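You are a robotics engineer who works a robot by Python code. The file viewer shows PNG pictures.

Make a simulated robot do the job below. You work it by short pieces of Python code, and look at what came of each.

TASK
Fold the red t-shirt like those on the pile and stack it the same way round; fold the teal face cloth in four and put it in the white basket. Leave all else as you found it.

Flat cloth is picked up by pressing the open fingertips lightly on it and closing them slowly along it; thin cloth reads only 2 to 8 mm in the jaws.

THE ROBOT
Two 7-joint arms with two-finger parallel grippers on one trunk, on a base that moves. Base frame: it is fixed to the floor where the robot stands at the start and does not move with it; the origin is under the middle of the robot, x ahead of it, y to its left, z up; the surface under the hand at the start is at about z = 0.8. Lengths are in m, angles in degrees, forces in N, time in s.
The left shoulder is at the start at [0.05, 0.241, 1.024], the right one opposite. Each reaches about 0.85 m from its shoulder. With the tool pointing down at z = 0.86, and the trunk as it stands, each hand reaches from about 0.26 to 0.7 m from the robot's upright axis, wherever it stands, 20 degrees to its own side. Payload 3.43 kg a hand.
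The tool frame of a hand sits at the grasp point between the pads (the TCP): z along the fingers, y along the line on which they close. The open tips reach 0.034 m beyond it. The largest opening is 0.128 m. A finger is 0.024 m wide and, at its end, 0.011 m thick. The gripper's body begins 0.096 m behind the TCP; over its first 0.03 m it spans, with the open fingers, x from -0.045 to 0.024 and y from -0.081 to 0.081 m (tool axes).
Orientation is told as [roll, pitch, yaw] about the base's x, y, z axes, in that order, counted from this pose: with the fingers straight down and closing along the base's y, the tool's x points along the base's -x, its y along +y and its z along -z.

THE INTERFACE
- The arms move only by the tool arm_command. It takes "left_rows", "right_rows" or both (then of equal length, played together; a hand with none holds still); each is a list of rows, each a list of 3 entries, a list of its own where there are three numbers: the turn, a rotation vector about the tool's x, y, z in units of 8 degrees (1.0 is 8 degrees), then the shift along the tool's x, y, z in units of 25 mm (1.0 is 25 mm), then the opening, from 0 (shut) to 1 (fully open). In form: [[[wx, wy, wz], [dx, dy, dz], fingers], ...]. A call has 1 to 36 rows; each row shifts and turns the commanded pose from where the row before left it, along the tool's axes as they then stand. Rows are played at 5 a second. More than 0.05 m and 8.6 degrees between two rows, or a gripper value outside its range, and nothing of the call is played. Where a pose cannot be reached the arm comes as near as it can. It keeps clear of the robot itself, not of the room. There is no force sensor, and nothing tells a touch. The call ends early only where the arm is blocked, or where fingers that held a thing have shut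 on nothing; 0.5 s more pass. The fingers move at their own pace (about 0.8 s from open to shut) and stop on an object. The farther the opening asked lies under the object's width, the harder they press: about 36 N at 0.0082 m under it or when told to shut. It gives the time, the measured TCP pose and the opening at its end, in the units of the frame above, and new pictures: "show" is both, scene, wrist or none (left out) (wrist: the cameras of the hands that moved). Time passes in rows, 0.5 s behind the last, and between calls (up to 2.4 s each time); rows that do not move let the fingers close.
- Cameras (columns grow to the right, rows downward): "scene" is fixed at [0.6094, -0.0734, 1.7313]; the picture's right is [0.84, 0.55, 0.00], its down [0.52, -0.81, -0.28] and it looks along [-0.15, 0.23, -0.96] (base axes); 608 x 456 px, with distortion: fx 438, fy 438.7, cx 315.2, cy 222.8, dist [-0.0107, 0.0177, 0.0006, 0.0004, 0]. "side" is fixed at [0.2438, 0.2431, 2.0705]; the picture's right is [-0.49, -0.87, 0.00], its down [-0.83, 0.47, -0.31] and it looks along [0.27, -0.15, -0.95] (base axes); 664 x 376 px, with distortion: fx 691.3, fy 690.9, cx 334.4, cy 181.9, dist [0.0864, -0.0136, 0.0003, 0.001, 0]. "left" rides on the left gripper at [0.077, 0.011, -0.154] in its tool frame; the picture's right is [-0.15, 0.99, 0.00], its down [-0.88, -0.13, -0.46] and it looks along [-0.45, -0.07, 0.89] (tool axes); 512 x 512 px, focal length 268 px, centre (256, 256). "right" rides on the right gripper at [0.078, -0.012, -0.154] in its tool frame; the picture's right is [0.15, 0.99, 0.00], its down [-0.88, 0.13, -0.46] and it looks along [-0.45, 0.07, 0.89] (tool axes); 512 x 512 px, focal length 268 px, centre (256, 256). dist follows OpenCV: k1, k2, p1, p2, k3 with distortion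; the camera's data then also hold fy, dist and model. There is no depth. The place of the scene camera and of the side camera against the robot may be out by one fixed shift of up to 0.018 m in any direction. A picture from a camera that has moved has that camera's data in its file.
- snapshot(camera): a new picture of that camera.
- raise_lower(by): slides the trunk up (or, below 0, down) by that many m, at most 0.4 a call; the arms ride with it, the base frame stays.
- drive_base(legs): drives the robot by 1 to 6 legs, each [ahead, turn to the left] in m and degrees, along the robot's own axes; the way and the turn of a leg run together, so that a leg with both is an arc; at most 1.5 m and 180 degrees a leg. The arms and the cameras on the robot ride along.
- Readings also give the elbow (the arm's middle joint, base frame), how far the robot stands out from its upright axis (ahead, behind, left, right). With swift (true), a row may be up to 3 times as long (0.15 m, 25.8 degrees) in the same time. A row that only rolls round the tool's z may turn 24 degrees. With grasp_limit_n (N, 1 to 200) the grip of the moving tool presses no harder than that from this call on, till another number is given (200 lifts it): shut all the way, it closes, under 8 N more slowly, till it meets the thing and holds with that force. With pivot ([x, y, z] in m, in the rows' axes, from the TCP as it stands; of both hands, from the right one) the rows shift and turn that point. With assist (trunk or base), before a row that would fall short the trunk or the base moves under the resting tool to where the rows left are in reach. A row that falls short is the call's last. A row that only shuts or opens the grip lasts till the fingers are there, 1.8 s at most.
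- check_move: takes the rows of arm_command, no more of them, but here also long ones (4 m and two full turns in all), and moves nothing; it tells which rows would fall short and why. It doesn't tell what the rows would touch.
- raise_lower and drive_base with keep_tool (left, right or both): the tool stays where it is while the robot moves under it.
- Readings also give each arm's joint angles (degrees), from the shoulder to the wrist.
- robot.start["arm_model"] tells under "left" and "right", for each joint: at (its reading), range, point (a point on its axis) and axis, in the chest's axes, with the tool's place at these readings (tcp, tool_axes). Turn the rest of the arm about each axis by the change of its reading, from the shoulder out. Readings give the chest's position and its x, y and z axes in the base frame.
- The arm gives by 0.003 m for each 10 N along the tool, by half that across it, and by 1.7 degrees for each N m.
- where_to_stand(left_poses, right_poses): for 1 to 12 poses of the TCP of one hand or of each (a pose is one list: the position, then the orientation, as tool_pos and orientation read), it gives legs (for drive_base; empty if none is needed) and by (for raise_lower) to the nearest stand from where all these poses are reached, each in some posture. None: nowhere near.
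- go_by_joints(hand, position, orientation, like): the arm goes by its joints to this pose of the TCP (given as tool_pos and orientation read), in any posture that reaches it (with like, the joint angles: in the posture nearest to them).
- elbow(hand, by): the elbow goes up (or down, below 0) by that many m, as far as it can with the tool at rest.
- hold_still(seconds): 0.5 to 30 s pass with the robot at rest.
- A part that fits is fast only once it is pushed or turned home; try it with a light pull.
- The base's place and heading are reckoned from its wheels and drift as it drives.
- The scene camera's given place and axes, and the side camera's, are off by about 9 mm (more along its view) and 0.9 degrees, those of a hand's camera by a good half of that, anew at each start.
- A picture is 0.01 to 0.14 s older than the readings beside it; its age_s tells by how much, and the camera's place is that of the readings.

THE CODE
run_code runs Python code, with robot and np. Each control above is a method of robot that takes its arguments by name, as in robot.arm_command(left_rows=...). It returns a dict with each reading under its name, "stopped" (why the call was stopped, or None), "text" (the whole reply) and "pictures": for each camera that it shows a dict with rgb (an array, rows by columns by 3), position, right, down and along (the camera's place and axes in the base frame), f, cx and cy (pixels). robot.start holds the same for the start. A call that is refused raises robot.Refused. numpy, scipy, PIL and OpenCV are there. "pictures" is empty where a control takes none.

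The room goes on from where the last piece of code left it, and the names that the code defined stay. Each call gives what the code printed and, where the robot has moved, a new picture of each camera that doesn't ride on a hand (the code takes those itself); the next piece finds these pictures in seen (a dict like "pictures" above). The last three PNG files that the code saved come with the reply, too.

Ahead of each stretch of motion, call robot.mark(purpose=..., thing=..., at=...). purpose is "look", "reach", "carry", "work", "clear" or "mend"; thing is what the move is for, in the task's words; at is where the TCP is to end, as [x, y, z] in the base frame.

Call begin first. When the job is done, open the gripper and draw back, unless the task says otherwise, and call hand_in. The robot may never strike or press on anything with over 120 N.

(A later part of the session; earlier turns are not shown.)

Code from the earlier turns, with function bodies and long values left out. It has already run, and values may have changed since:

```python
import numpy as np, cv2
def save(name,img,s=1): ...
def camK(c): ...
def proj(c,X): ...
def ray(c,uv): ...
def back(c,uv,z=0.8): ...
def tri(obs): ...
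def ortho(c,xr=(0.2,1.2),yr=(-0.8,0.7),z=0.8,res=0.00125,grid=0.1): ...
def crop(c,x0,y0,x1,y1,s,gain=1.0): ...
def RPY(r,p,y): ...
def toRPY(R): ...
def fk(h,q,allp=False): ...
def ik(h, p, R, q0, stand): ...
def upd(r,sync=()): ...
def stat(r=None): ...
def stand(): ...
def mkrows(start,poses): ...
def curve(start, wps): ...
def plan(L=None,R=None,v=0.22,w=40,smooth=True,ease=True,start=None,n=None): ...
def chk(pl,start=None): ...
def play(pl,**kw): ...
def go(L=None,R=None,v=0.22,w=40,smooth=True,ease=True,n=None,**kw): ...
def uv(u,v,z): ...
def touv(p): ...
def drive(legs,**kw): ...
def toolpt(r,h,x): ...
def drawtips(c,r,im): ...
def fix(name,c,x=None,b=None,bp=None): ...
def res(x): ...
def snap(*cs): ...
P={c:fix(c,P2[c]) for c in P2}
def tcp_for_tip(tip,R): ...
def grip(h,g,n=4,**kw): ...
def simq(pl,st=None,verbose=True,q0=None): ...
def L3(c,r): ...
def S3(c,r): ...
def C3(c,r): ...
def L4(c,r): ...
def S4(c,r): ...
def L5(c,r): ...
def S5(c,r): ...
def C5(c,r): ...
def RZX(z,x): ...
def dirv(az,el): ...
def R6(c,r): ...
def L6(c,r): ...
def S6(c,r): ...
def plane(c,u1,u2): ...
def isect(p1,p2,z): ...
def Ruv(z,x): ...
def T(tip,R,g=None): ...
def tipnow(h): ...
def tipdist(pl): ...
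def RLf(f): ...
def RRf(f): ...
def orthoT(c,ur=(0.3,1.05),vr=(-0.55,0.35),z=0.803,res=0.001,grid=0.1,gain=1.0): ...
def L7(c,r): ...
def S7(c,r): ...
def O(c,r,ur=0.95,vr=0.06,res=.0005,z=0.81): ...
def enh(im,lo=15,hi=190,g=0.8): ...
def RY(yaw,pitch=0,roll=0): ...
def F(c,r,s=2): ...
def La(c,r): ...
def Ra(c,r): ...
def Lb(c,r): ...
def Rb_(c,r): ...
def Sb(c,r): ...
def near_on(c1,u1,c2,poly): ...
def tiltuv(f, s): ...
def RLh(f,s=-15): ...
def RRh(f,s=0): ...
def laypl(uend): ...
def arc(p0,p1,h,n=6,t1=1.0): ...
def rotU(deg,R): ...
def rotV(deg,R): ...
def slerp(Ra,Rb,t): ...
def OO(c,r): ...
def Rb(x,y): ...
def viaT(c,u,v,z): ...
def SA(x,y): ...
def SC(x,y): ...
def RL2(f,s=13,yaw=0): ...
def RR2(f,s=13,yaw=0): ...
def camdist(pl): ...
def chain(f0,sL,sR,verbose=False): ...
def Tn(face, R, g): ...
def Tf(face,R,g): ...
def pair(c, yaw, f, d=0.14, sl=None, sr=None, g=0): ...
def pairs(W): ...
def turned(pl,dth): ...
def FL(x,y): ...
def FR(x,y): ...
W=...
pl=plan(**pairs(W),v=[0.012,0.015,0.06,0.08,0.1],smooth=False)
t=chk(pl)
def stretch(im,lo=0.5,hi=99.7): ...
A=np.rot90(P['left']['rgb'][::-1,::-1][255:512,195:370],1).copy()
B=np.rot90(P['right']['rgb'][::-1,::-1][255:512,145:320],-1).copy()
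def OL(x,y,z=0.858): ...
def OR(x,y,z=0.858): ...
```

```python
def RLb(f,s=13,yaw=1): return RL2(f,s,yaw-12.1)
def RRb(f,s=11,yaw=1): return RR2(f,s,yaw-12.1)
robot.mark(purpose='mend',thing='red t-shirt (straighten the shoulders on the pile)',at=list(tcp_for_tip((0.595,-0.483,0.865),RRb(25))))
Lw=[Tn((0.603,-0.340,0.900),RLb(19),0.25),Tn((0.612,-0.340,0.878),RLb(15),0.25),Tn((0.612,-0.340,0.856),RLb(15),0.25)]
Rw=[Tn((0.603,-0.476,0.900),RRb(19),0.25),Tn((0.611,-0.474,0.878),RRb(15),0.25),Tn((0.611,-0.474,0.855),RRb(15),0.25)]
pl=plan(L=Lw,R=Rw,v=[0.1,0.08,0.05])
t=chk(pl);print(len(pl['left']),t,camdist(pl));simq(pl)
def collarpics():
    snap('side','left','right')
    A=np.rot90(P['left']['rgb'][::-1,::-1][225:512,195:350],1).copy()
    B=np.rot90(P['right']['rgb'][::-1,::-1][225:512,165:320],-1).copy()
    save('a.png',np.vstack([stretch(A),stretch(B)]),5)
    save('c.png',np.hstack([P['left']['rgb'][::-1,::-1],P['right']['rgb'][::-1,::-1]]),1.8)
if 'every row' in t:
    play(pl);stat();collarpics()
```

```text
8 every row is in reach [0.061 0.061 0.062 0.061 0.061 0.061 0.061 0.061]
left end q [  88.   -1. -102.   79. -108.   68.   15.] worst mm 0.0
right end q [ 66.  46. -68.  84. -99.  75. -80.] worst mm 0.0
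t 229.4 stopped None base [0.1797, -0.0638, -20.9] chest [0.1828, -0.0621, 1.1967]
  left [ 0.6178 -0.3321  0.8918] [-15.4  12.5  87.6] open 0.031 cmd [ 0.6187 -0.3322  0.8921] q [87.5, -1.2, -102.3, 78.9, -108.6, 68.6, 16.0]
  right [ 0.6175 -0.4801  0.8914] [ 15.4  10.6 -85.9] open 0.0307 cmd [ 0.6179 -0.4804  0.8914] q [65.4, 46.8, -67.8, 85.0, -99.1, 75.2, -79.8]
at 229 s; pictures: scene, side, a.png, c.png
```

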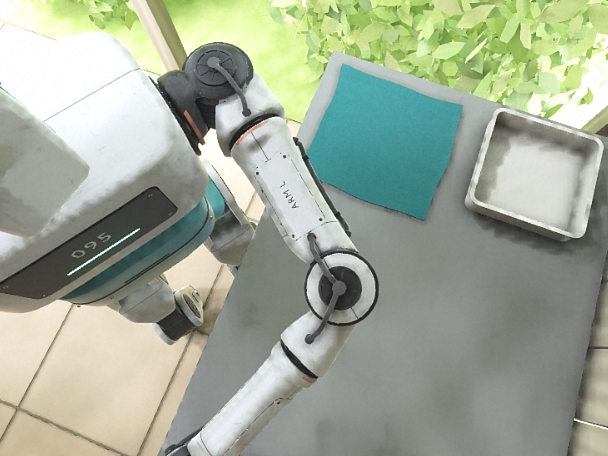

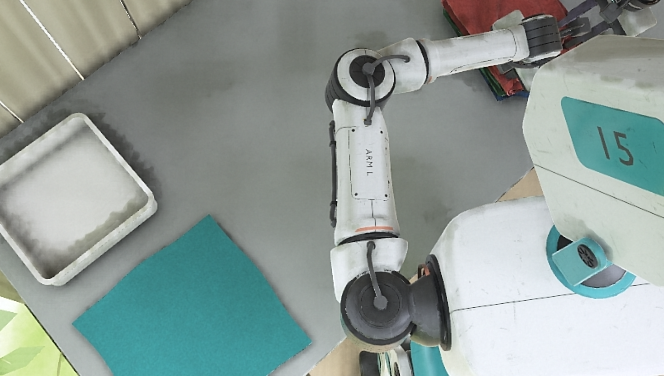

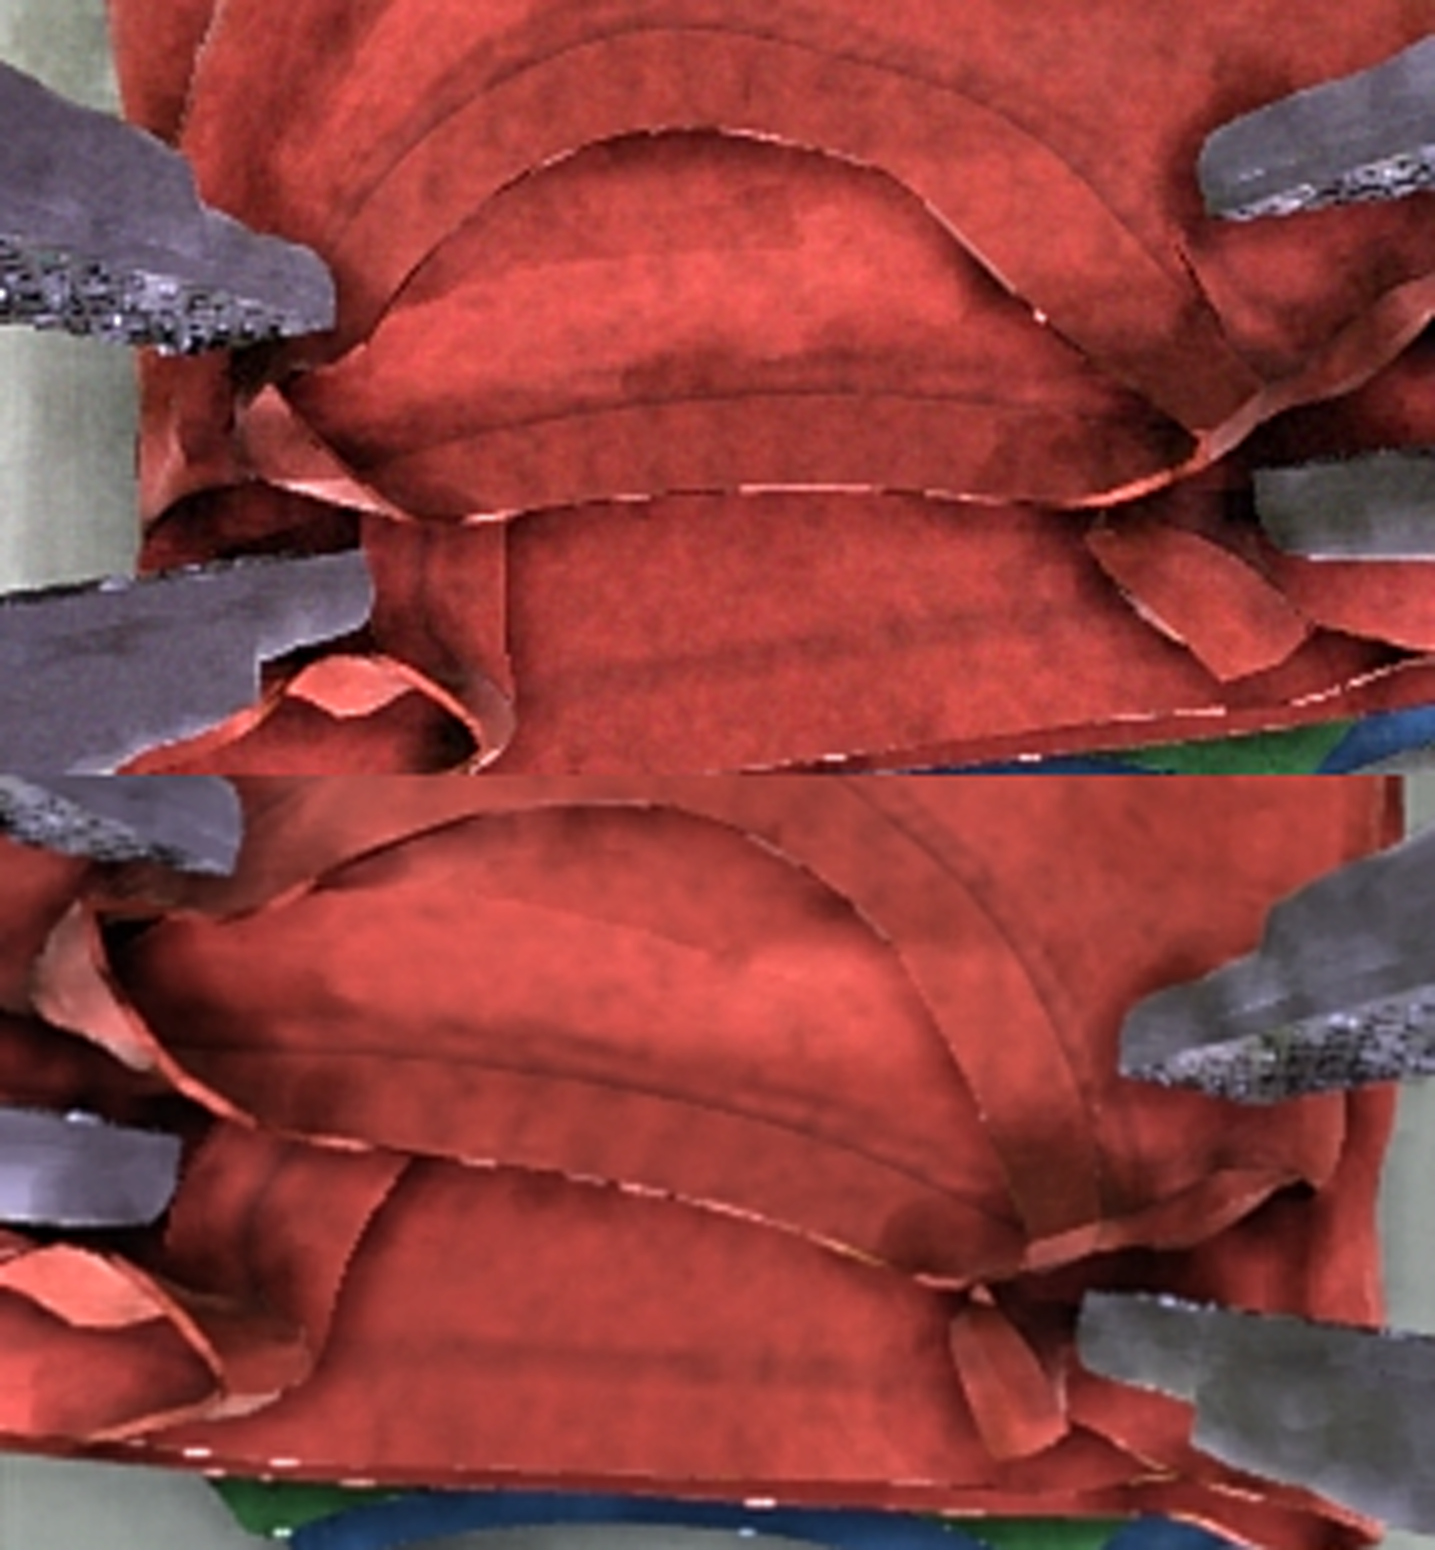

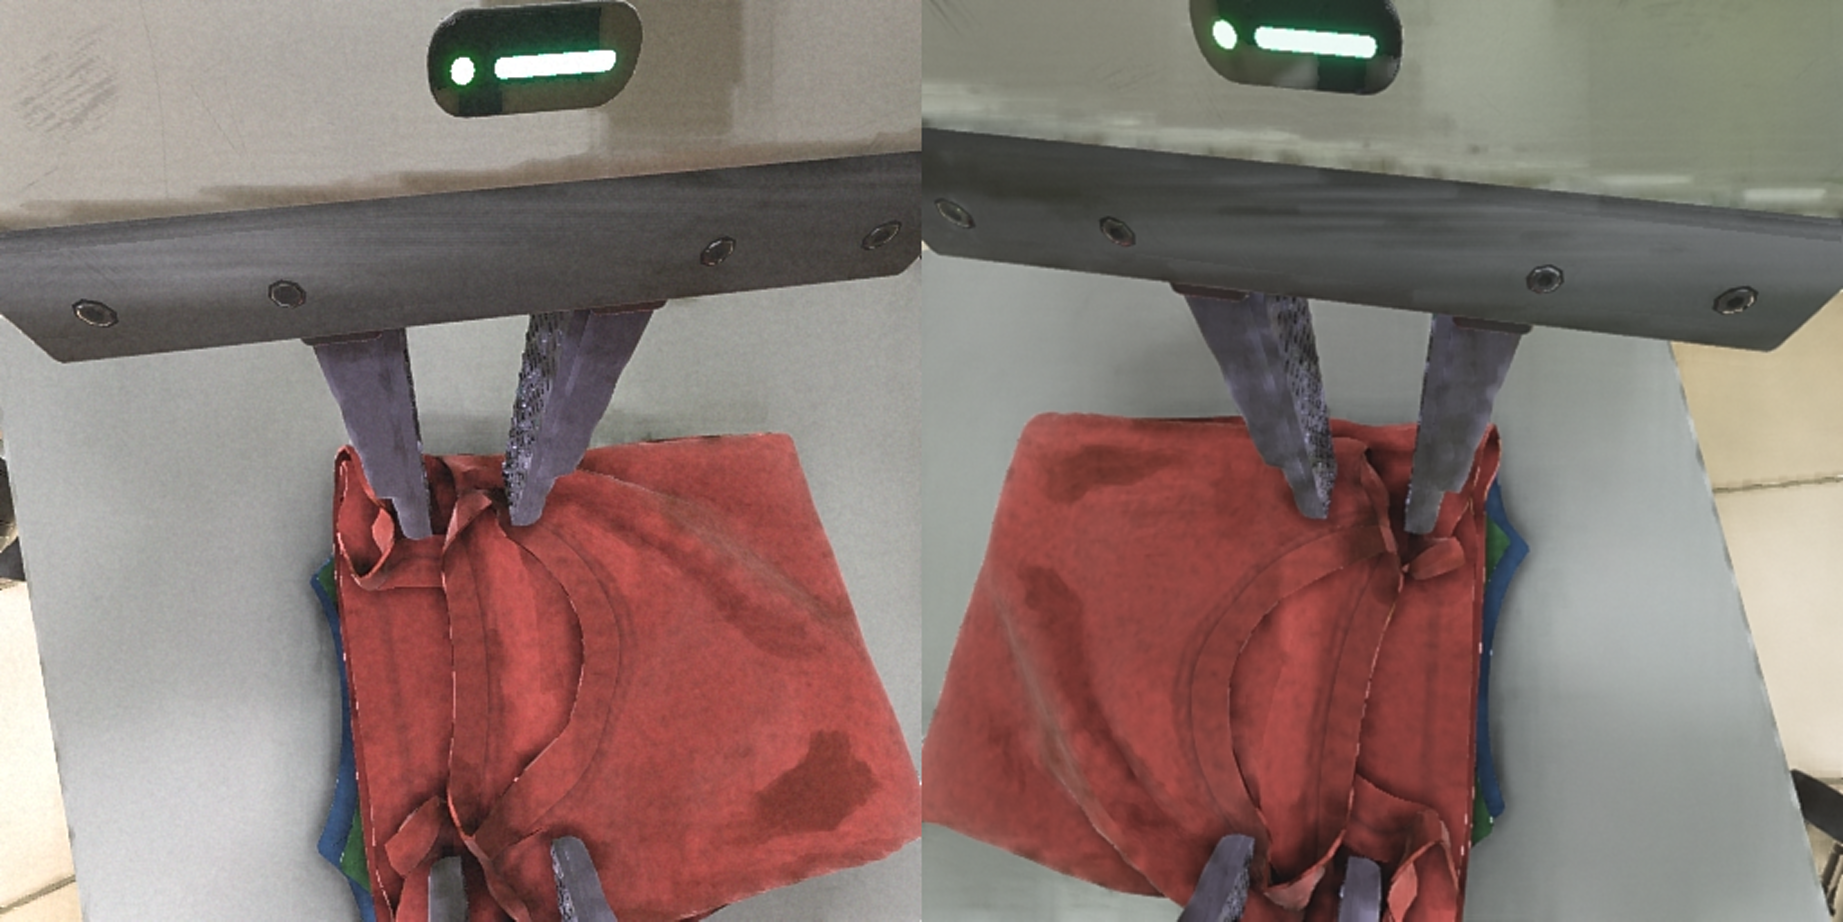

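```python
pl=plan(L=[T((0.626,-0.340,0.8575),RLb(14),0)],R=[T((0.624,-0.474,0.8565),RRb(14),0)],n=4,ease=False)
t=chk(pl);print(t)
if 'every row' in t:
    play(pl);stat();collarpics()
```

```text
every row is in reach
t 230.8 stopped None base [0.1797, -0.0638, -20.9] chest [0.1828, -0.0619, 1.1967]
  left [ 0.6177 -0.3326  0.8902] [-14.5  12.8  87.8] open 0.0035 cmd [ 0.6179 -0.3325  0.8896] q [87.1, -1.1, -102.0, 78.4, -107.9, 68.2, 15.3]
  right [ 0.6162 -0.4798  0.8891] [ 14.5  10.6 -86.1] open 0.0032 cmd [ 0.616  -0.4806  0.8889] q [65.5, 46.4, -68.0, 84.4, -98.9, 75.9, -79.9]
at 231 s; pictures: scene, side, a.png, c.png
```

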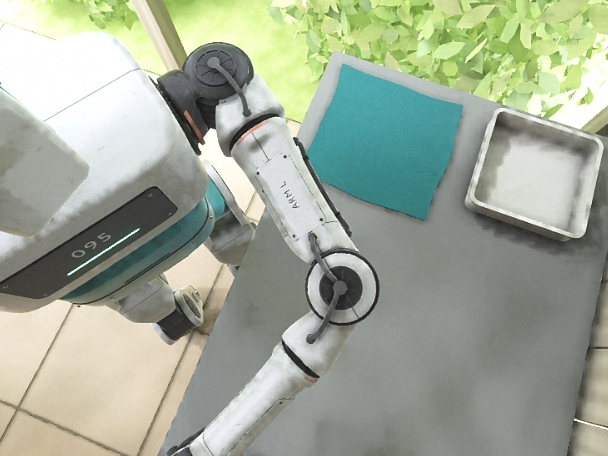

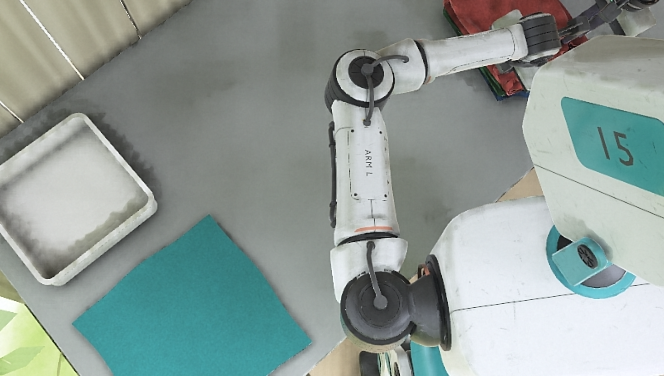

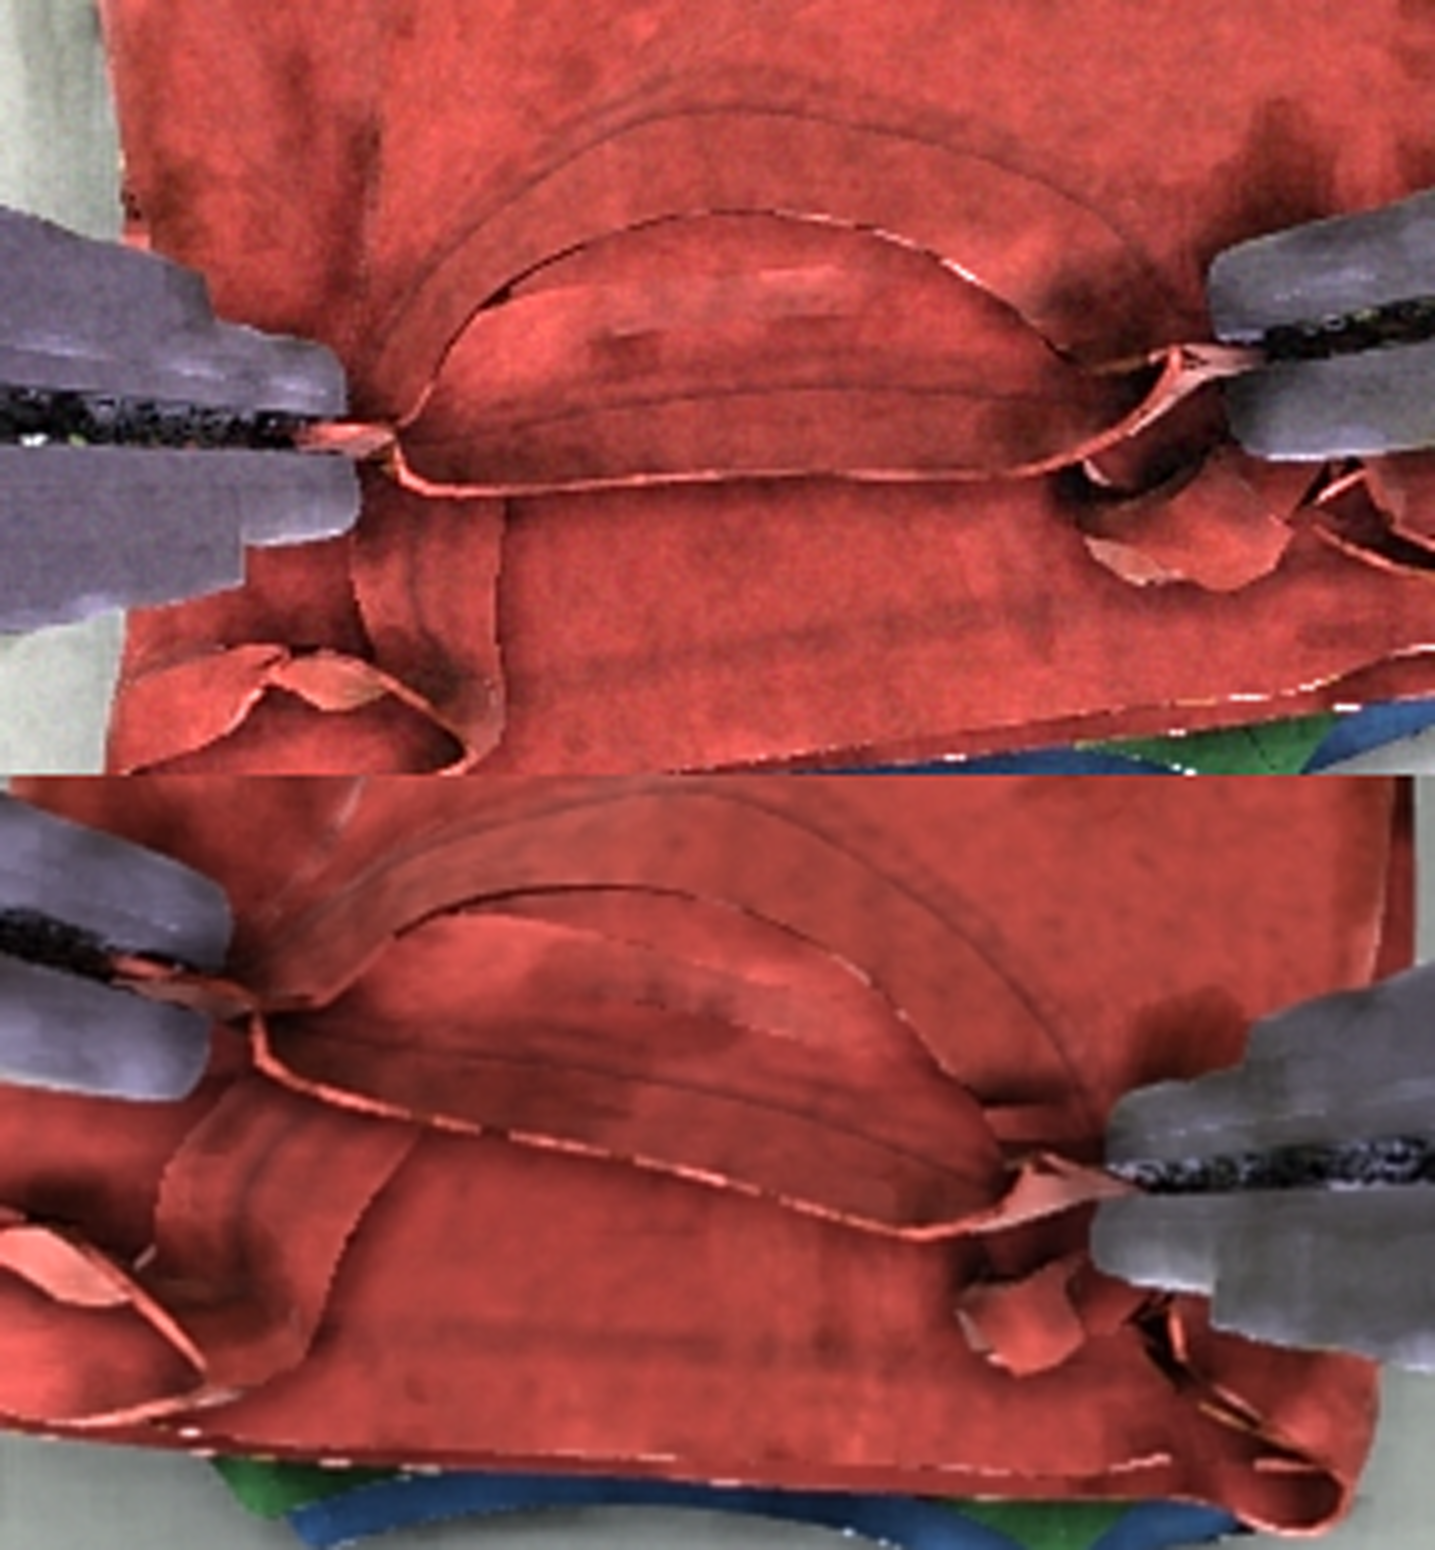

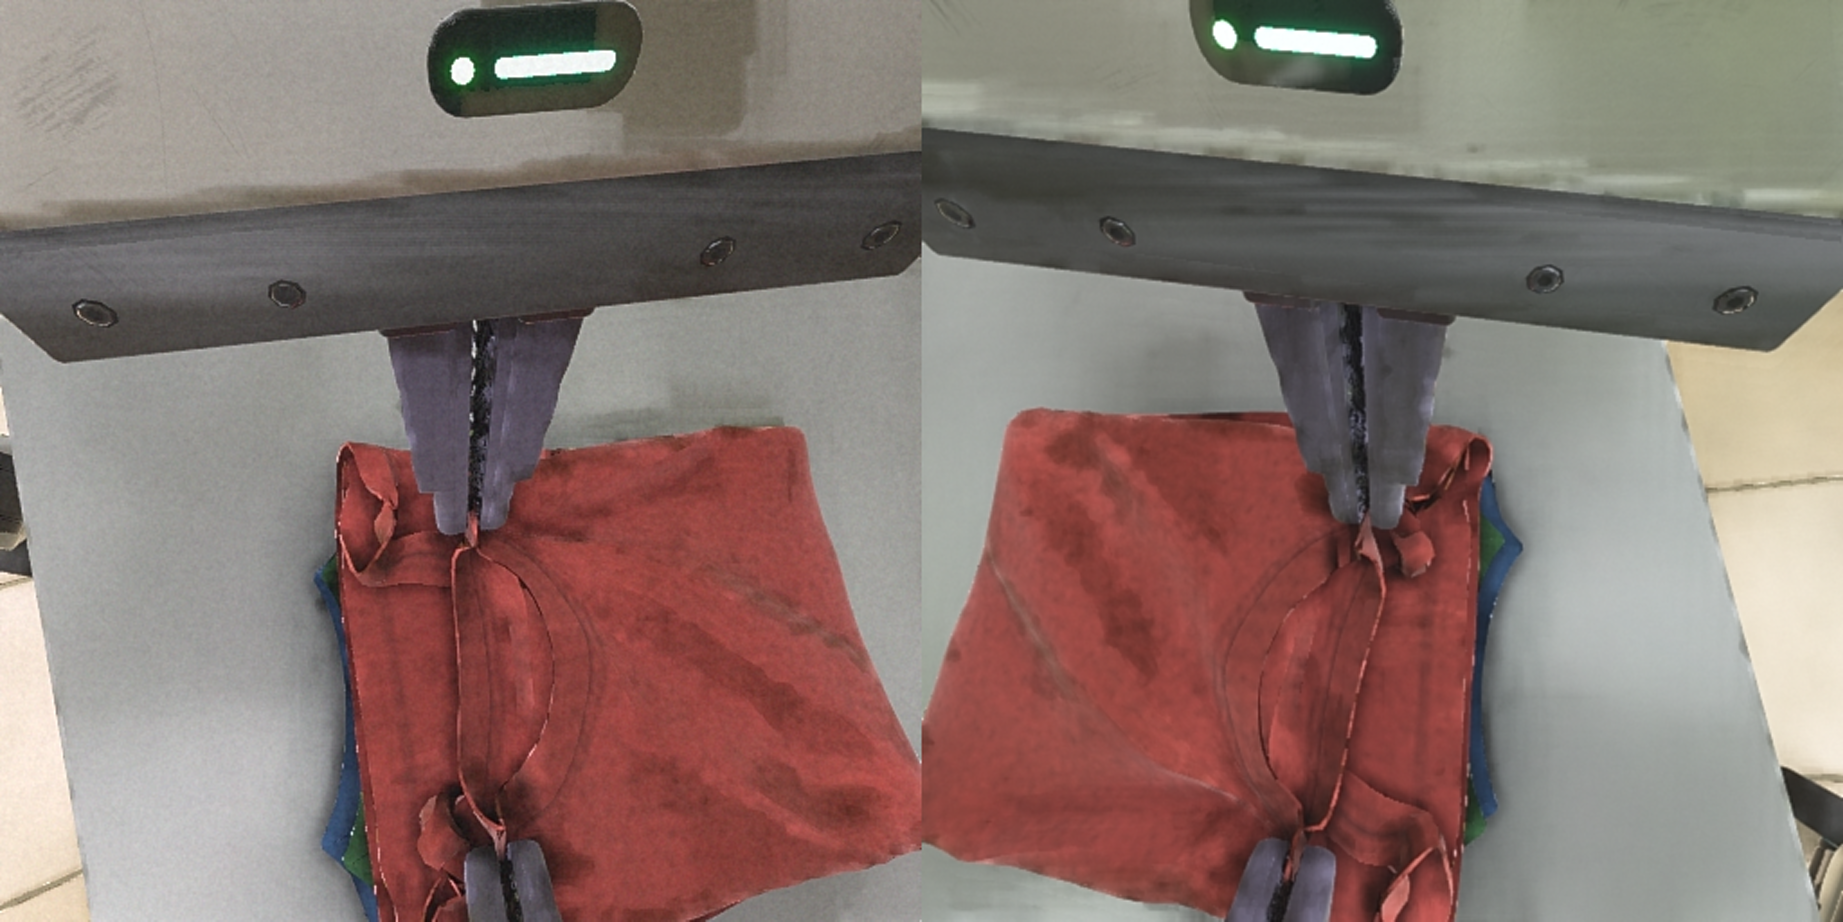

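```python
pl=plan(L=[T((0.612,-0.342,0.864),RLb(20),0),T((0.590,-0.346,0.863),RLb(30),0)],R=[T((0.611,-0.477,0.863),RRb(20),0),T((0.591,-0.483,0.862),RRb(30),0)],v=0.04)
t=chk(pl);print(len(pl['left']),t,camdist(pl))
if 'every row' in t:
    play(pl);stat();collarpics()
    save('b.png',np.hstack([ortho(P[c],(0.52,0.88),(-0.56,-0.26),z=0.862,res=0.0005,grid=0.05) for c in ('left','right','side')]))
```

```text
7 every row is in reach [0.061 0.061 0.062 0.062 0.063 0.063 0.064]
t 232.8 stopped None base [0.1797, -0.0638, -20.9] chest [0.183, -0.062, 1.1978]
  left [ 0.5727 -0.3385  0.8921] [-30.7  11.6  84.5] open 0.0032 cmd [ 0.5733 -0.3386  0.8917] q [90.6, -9.8, -110.1, 88.0, -122.4, 75.2, 36.4]
  right [ 0.5744 -0.489   0.891 ] [ 30.5   9.4 -83.4] open 0.0029 cmd [ 0.5744 -0.4898  0.8909] q [54.1, 64.0, -64.7, 104.5, -102.9, 54.8, -78.5]
at 233 s; pictures: scene, side, a.png, c.png, b.png
```

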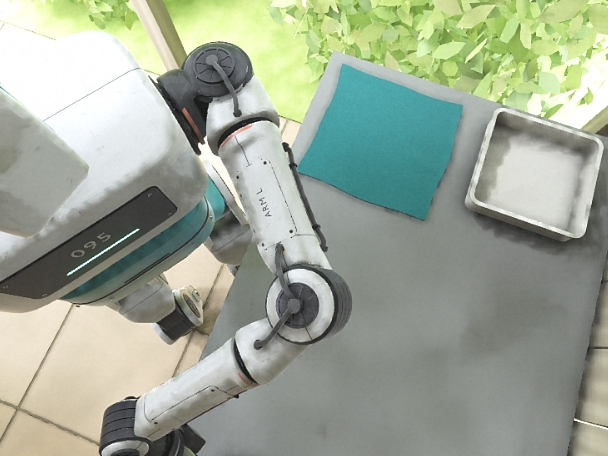

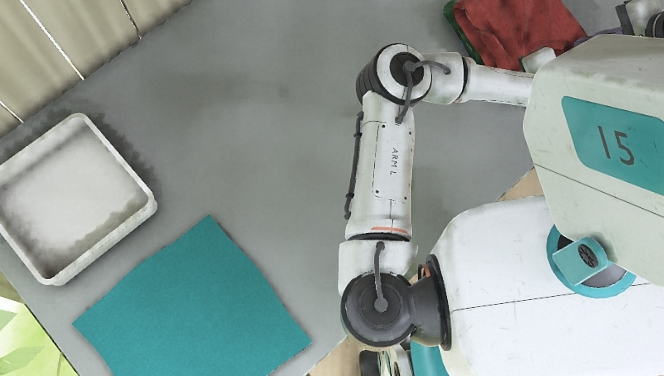

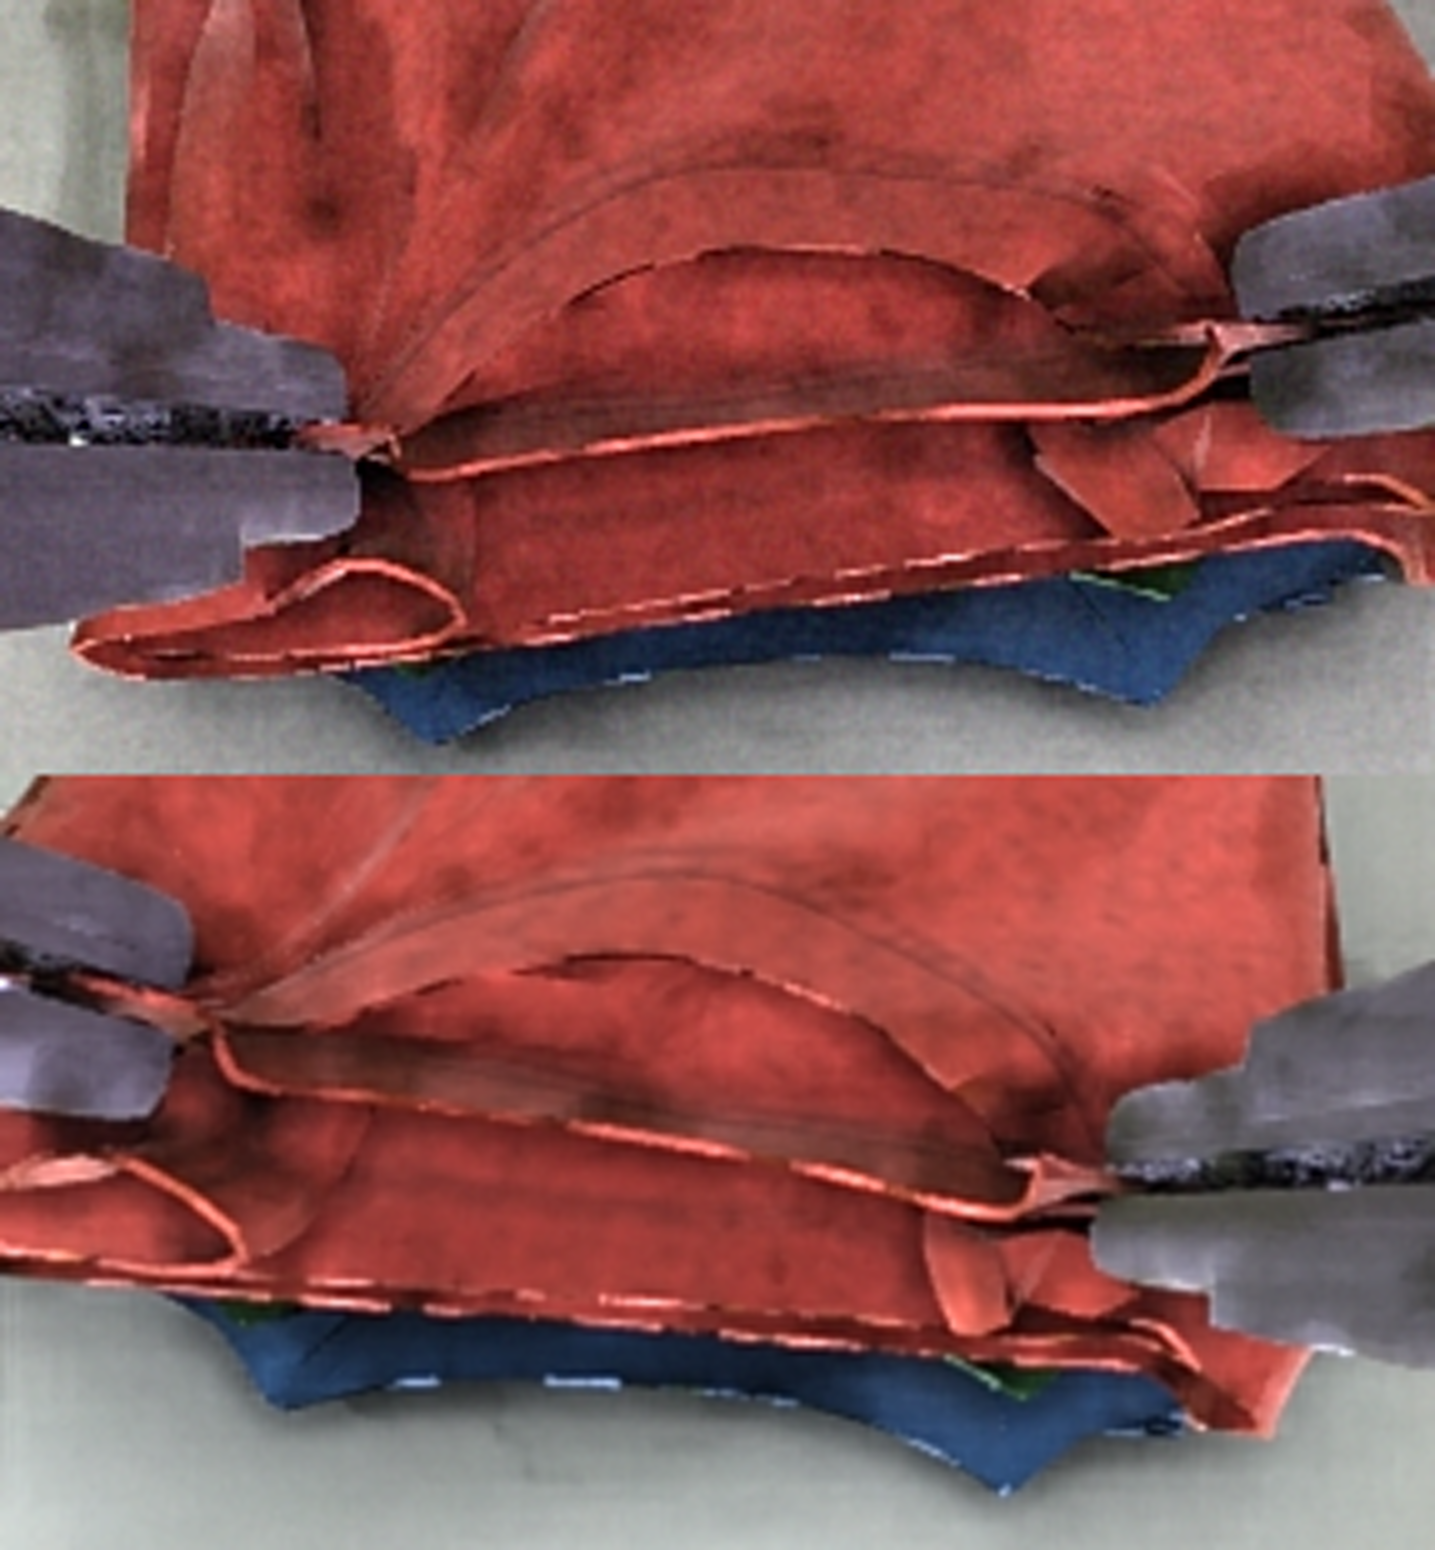

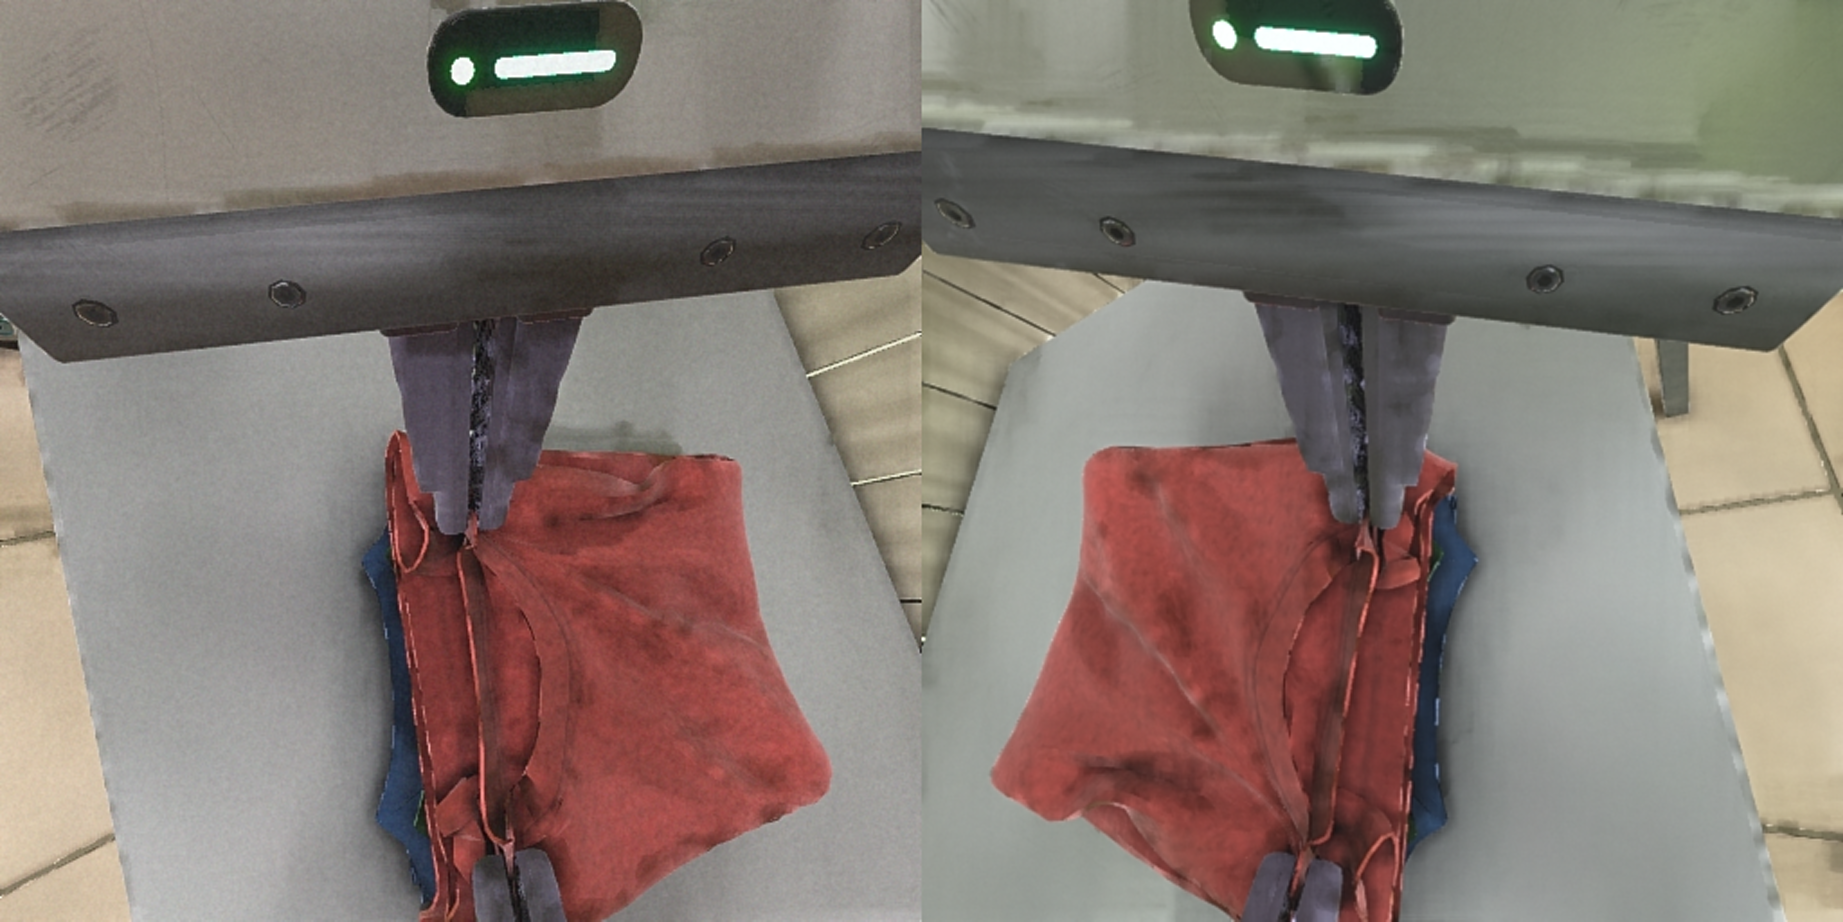

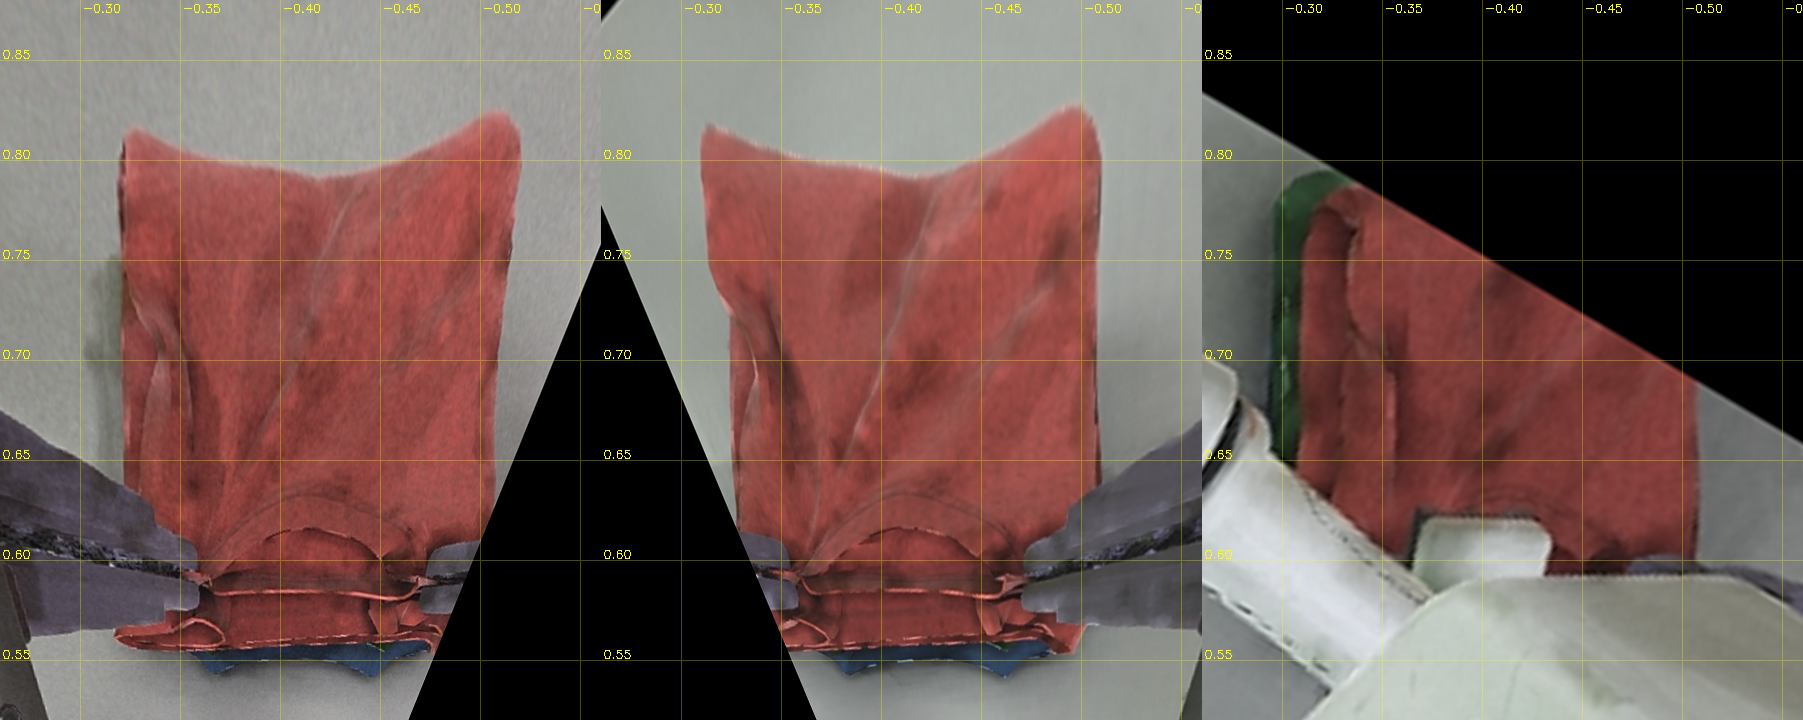

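```python
def mk(c,xo,z,x1=0.88,y1=-0.26,res=0.0005):
    return lambda x,y: tuple(np.array(proj(P[c],np.array([x1-y*res,y1-(x-xo)*res,z]))).reshape(-1))
OL,OR,OS=mk('left',0,0.862),mk('right',601,0.862),mk('side',1202,0.862)
for k,(a,b) in {'far left':((130,129),(708,125)),'far right':((502,113),(1078,106)),'far mid':((322,177),(915,177)),'neck bottom':((305,528),(908,528)),'left twist':((160,365),(757,370)),'ridge':((315,300),(905,305)),'hem L':((116,637),(735,640))}.items():
    X,e=tri([(P['left'],OL(*a)),(P['right'],OR(*b))]);print(k,np.round(X,4),np.round(e,4))
save('a.png',np.hstack([stretch(P['left']['rgb'][::-1,::-1][220:512,250:470].copy()),stretch(P['right']['rgb'][::-1,::-1][220:512,30:250].copy())]),4)
save('b.png',crop(P['side'],420,0,620,110,8,1.6))
```

```text
far left [ 0.7689 -0.3325  0.885 ] [0. 0.]
far right [ 0.7674 -0.4894  0.8893] [0.0002 0.0002]
far mid [ 0.7738 -0.4186  0.8712] [0.0002 0.0002]
neck bottom [ 0.618  -0.413   0.8596] [0. 0.]
left twist [ 0.6886 -0.3415  0.8678] [0.0008 0.0008]
ridge [ 0.71   -0.4144  0.8742] [0.0008 0.0008]
hem L [ 0.5724 -0.3095  0.8385] [0.0006 0.0006]
at 233 s; pictures: a.png, b.png
```

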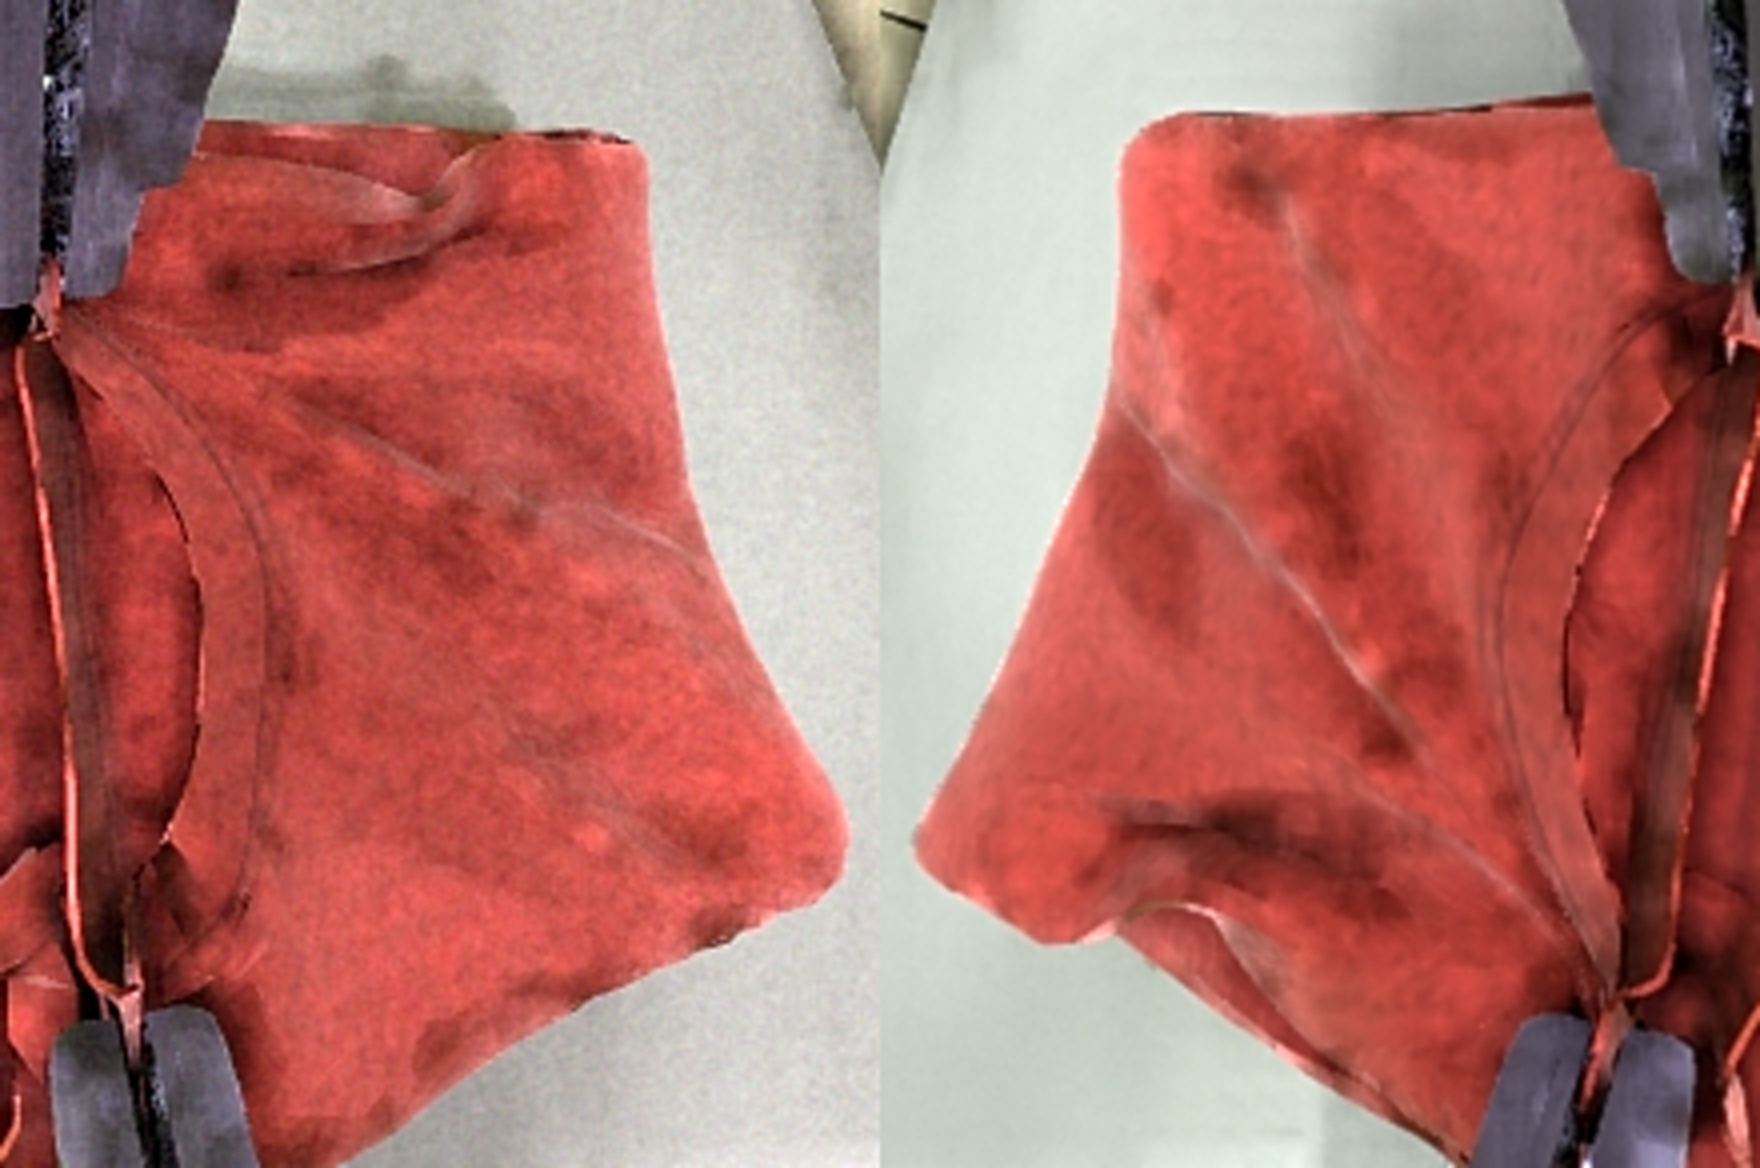

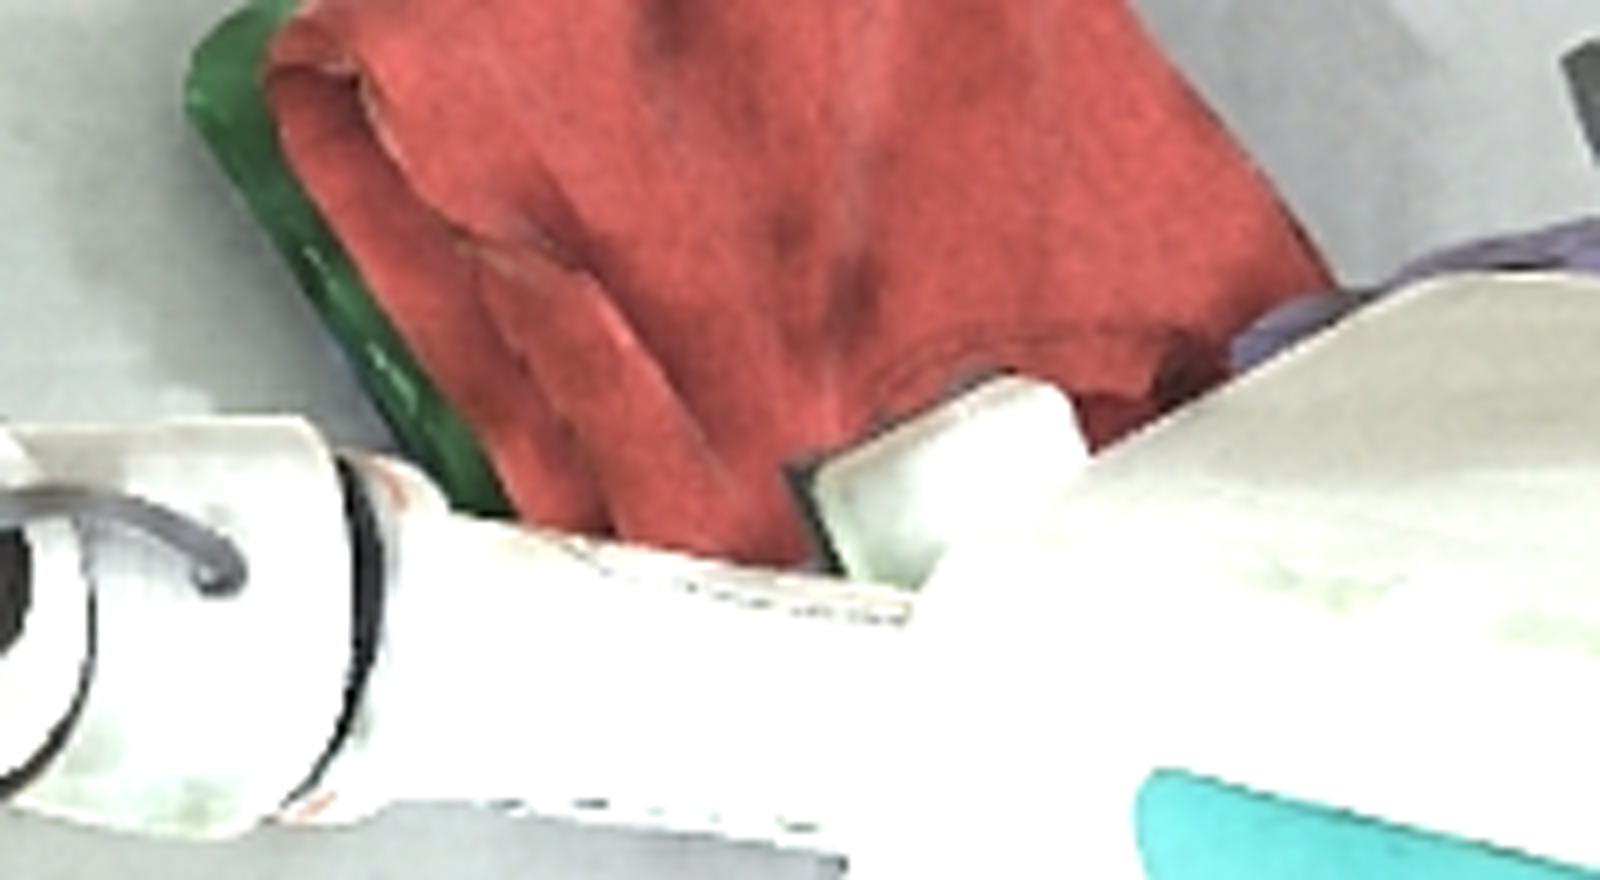

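```python
pl=plan(L=[T((0.603,-0.340,0.861),RLb(32),0)],R=[T((0.602,-0.480,0.860),RRb(32),0)],v=0.04)
t=chk(pl);print(len(pl['left']),t,camdist(pl))
if 'every row' in t:
    play(pl);stat();snap('side','left','right')
    save('a.png',np.hstack([stretch(P['left']['rgb'][::-1,::-1][220:512,190:470].copy()),stretch(P['right']['rgb'][::-1,::-1][220:512,30:320].copy())]),3.4)
    save('c.png',crop(P['side'],420,0,620,110,8,1.6))
    save('b.png',np.hstack([ortho(P[c],(0.52,0.88),(-0.56,-0.26),z=0.862,res=0.0005,grid=0.05) for c in ('left','right','side')]))
```

```text
3 every row is in reach [0.064 0.066 0.067]
t 233.8 stopped None base [0.1797, -0.0638, -20.9] chest [0.1826, -0.0621, 1.1978]
  left [ 0.5844 -0.3328  0.8889] [-32.6  11.2  84.1] open 0.0032 cmd [ 0.5853 -0.3327  0.8891] q [90.6, -9.0, -111.5, 88.4, -124.2, 75.1, 36.8]
  right [ 0.584  -0.486   0.8877] [ 32.3   9.3 -83.1] open 0.0029 cmd [ 0.5844 -0.4868  0.8883] q [53.5, 62.8, -64.8, 103.7, -104.3, 52.8, -78.4]
at 234 s; pictures: scene, side, a.png, c.png, b.png
```

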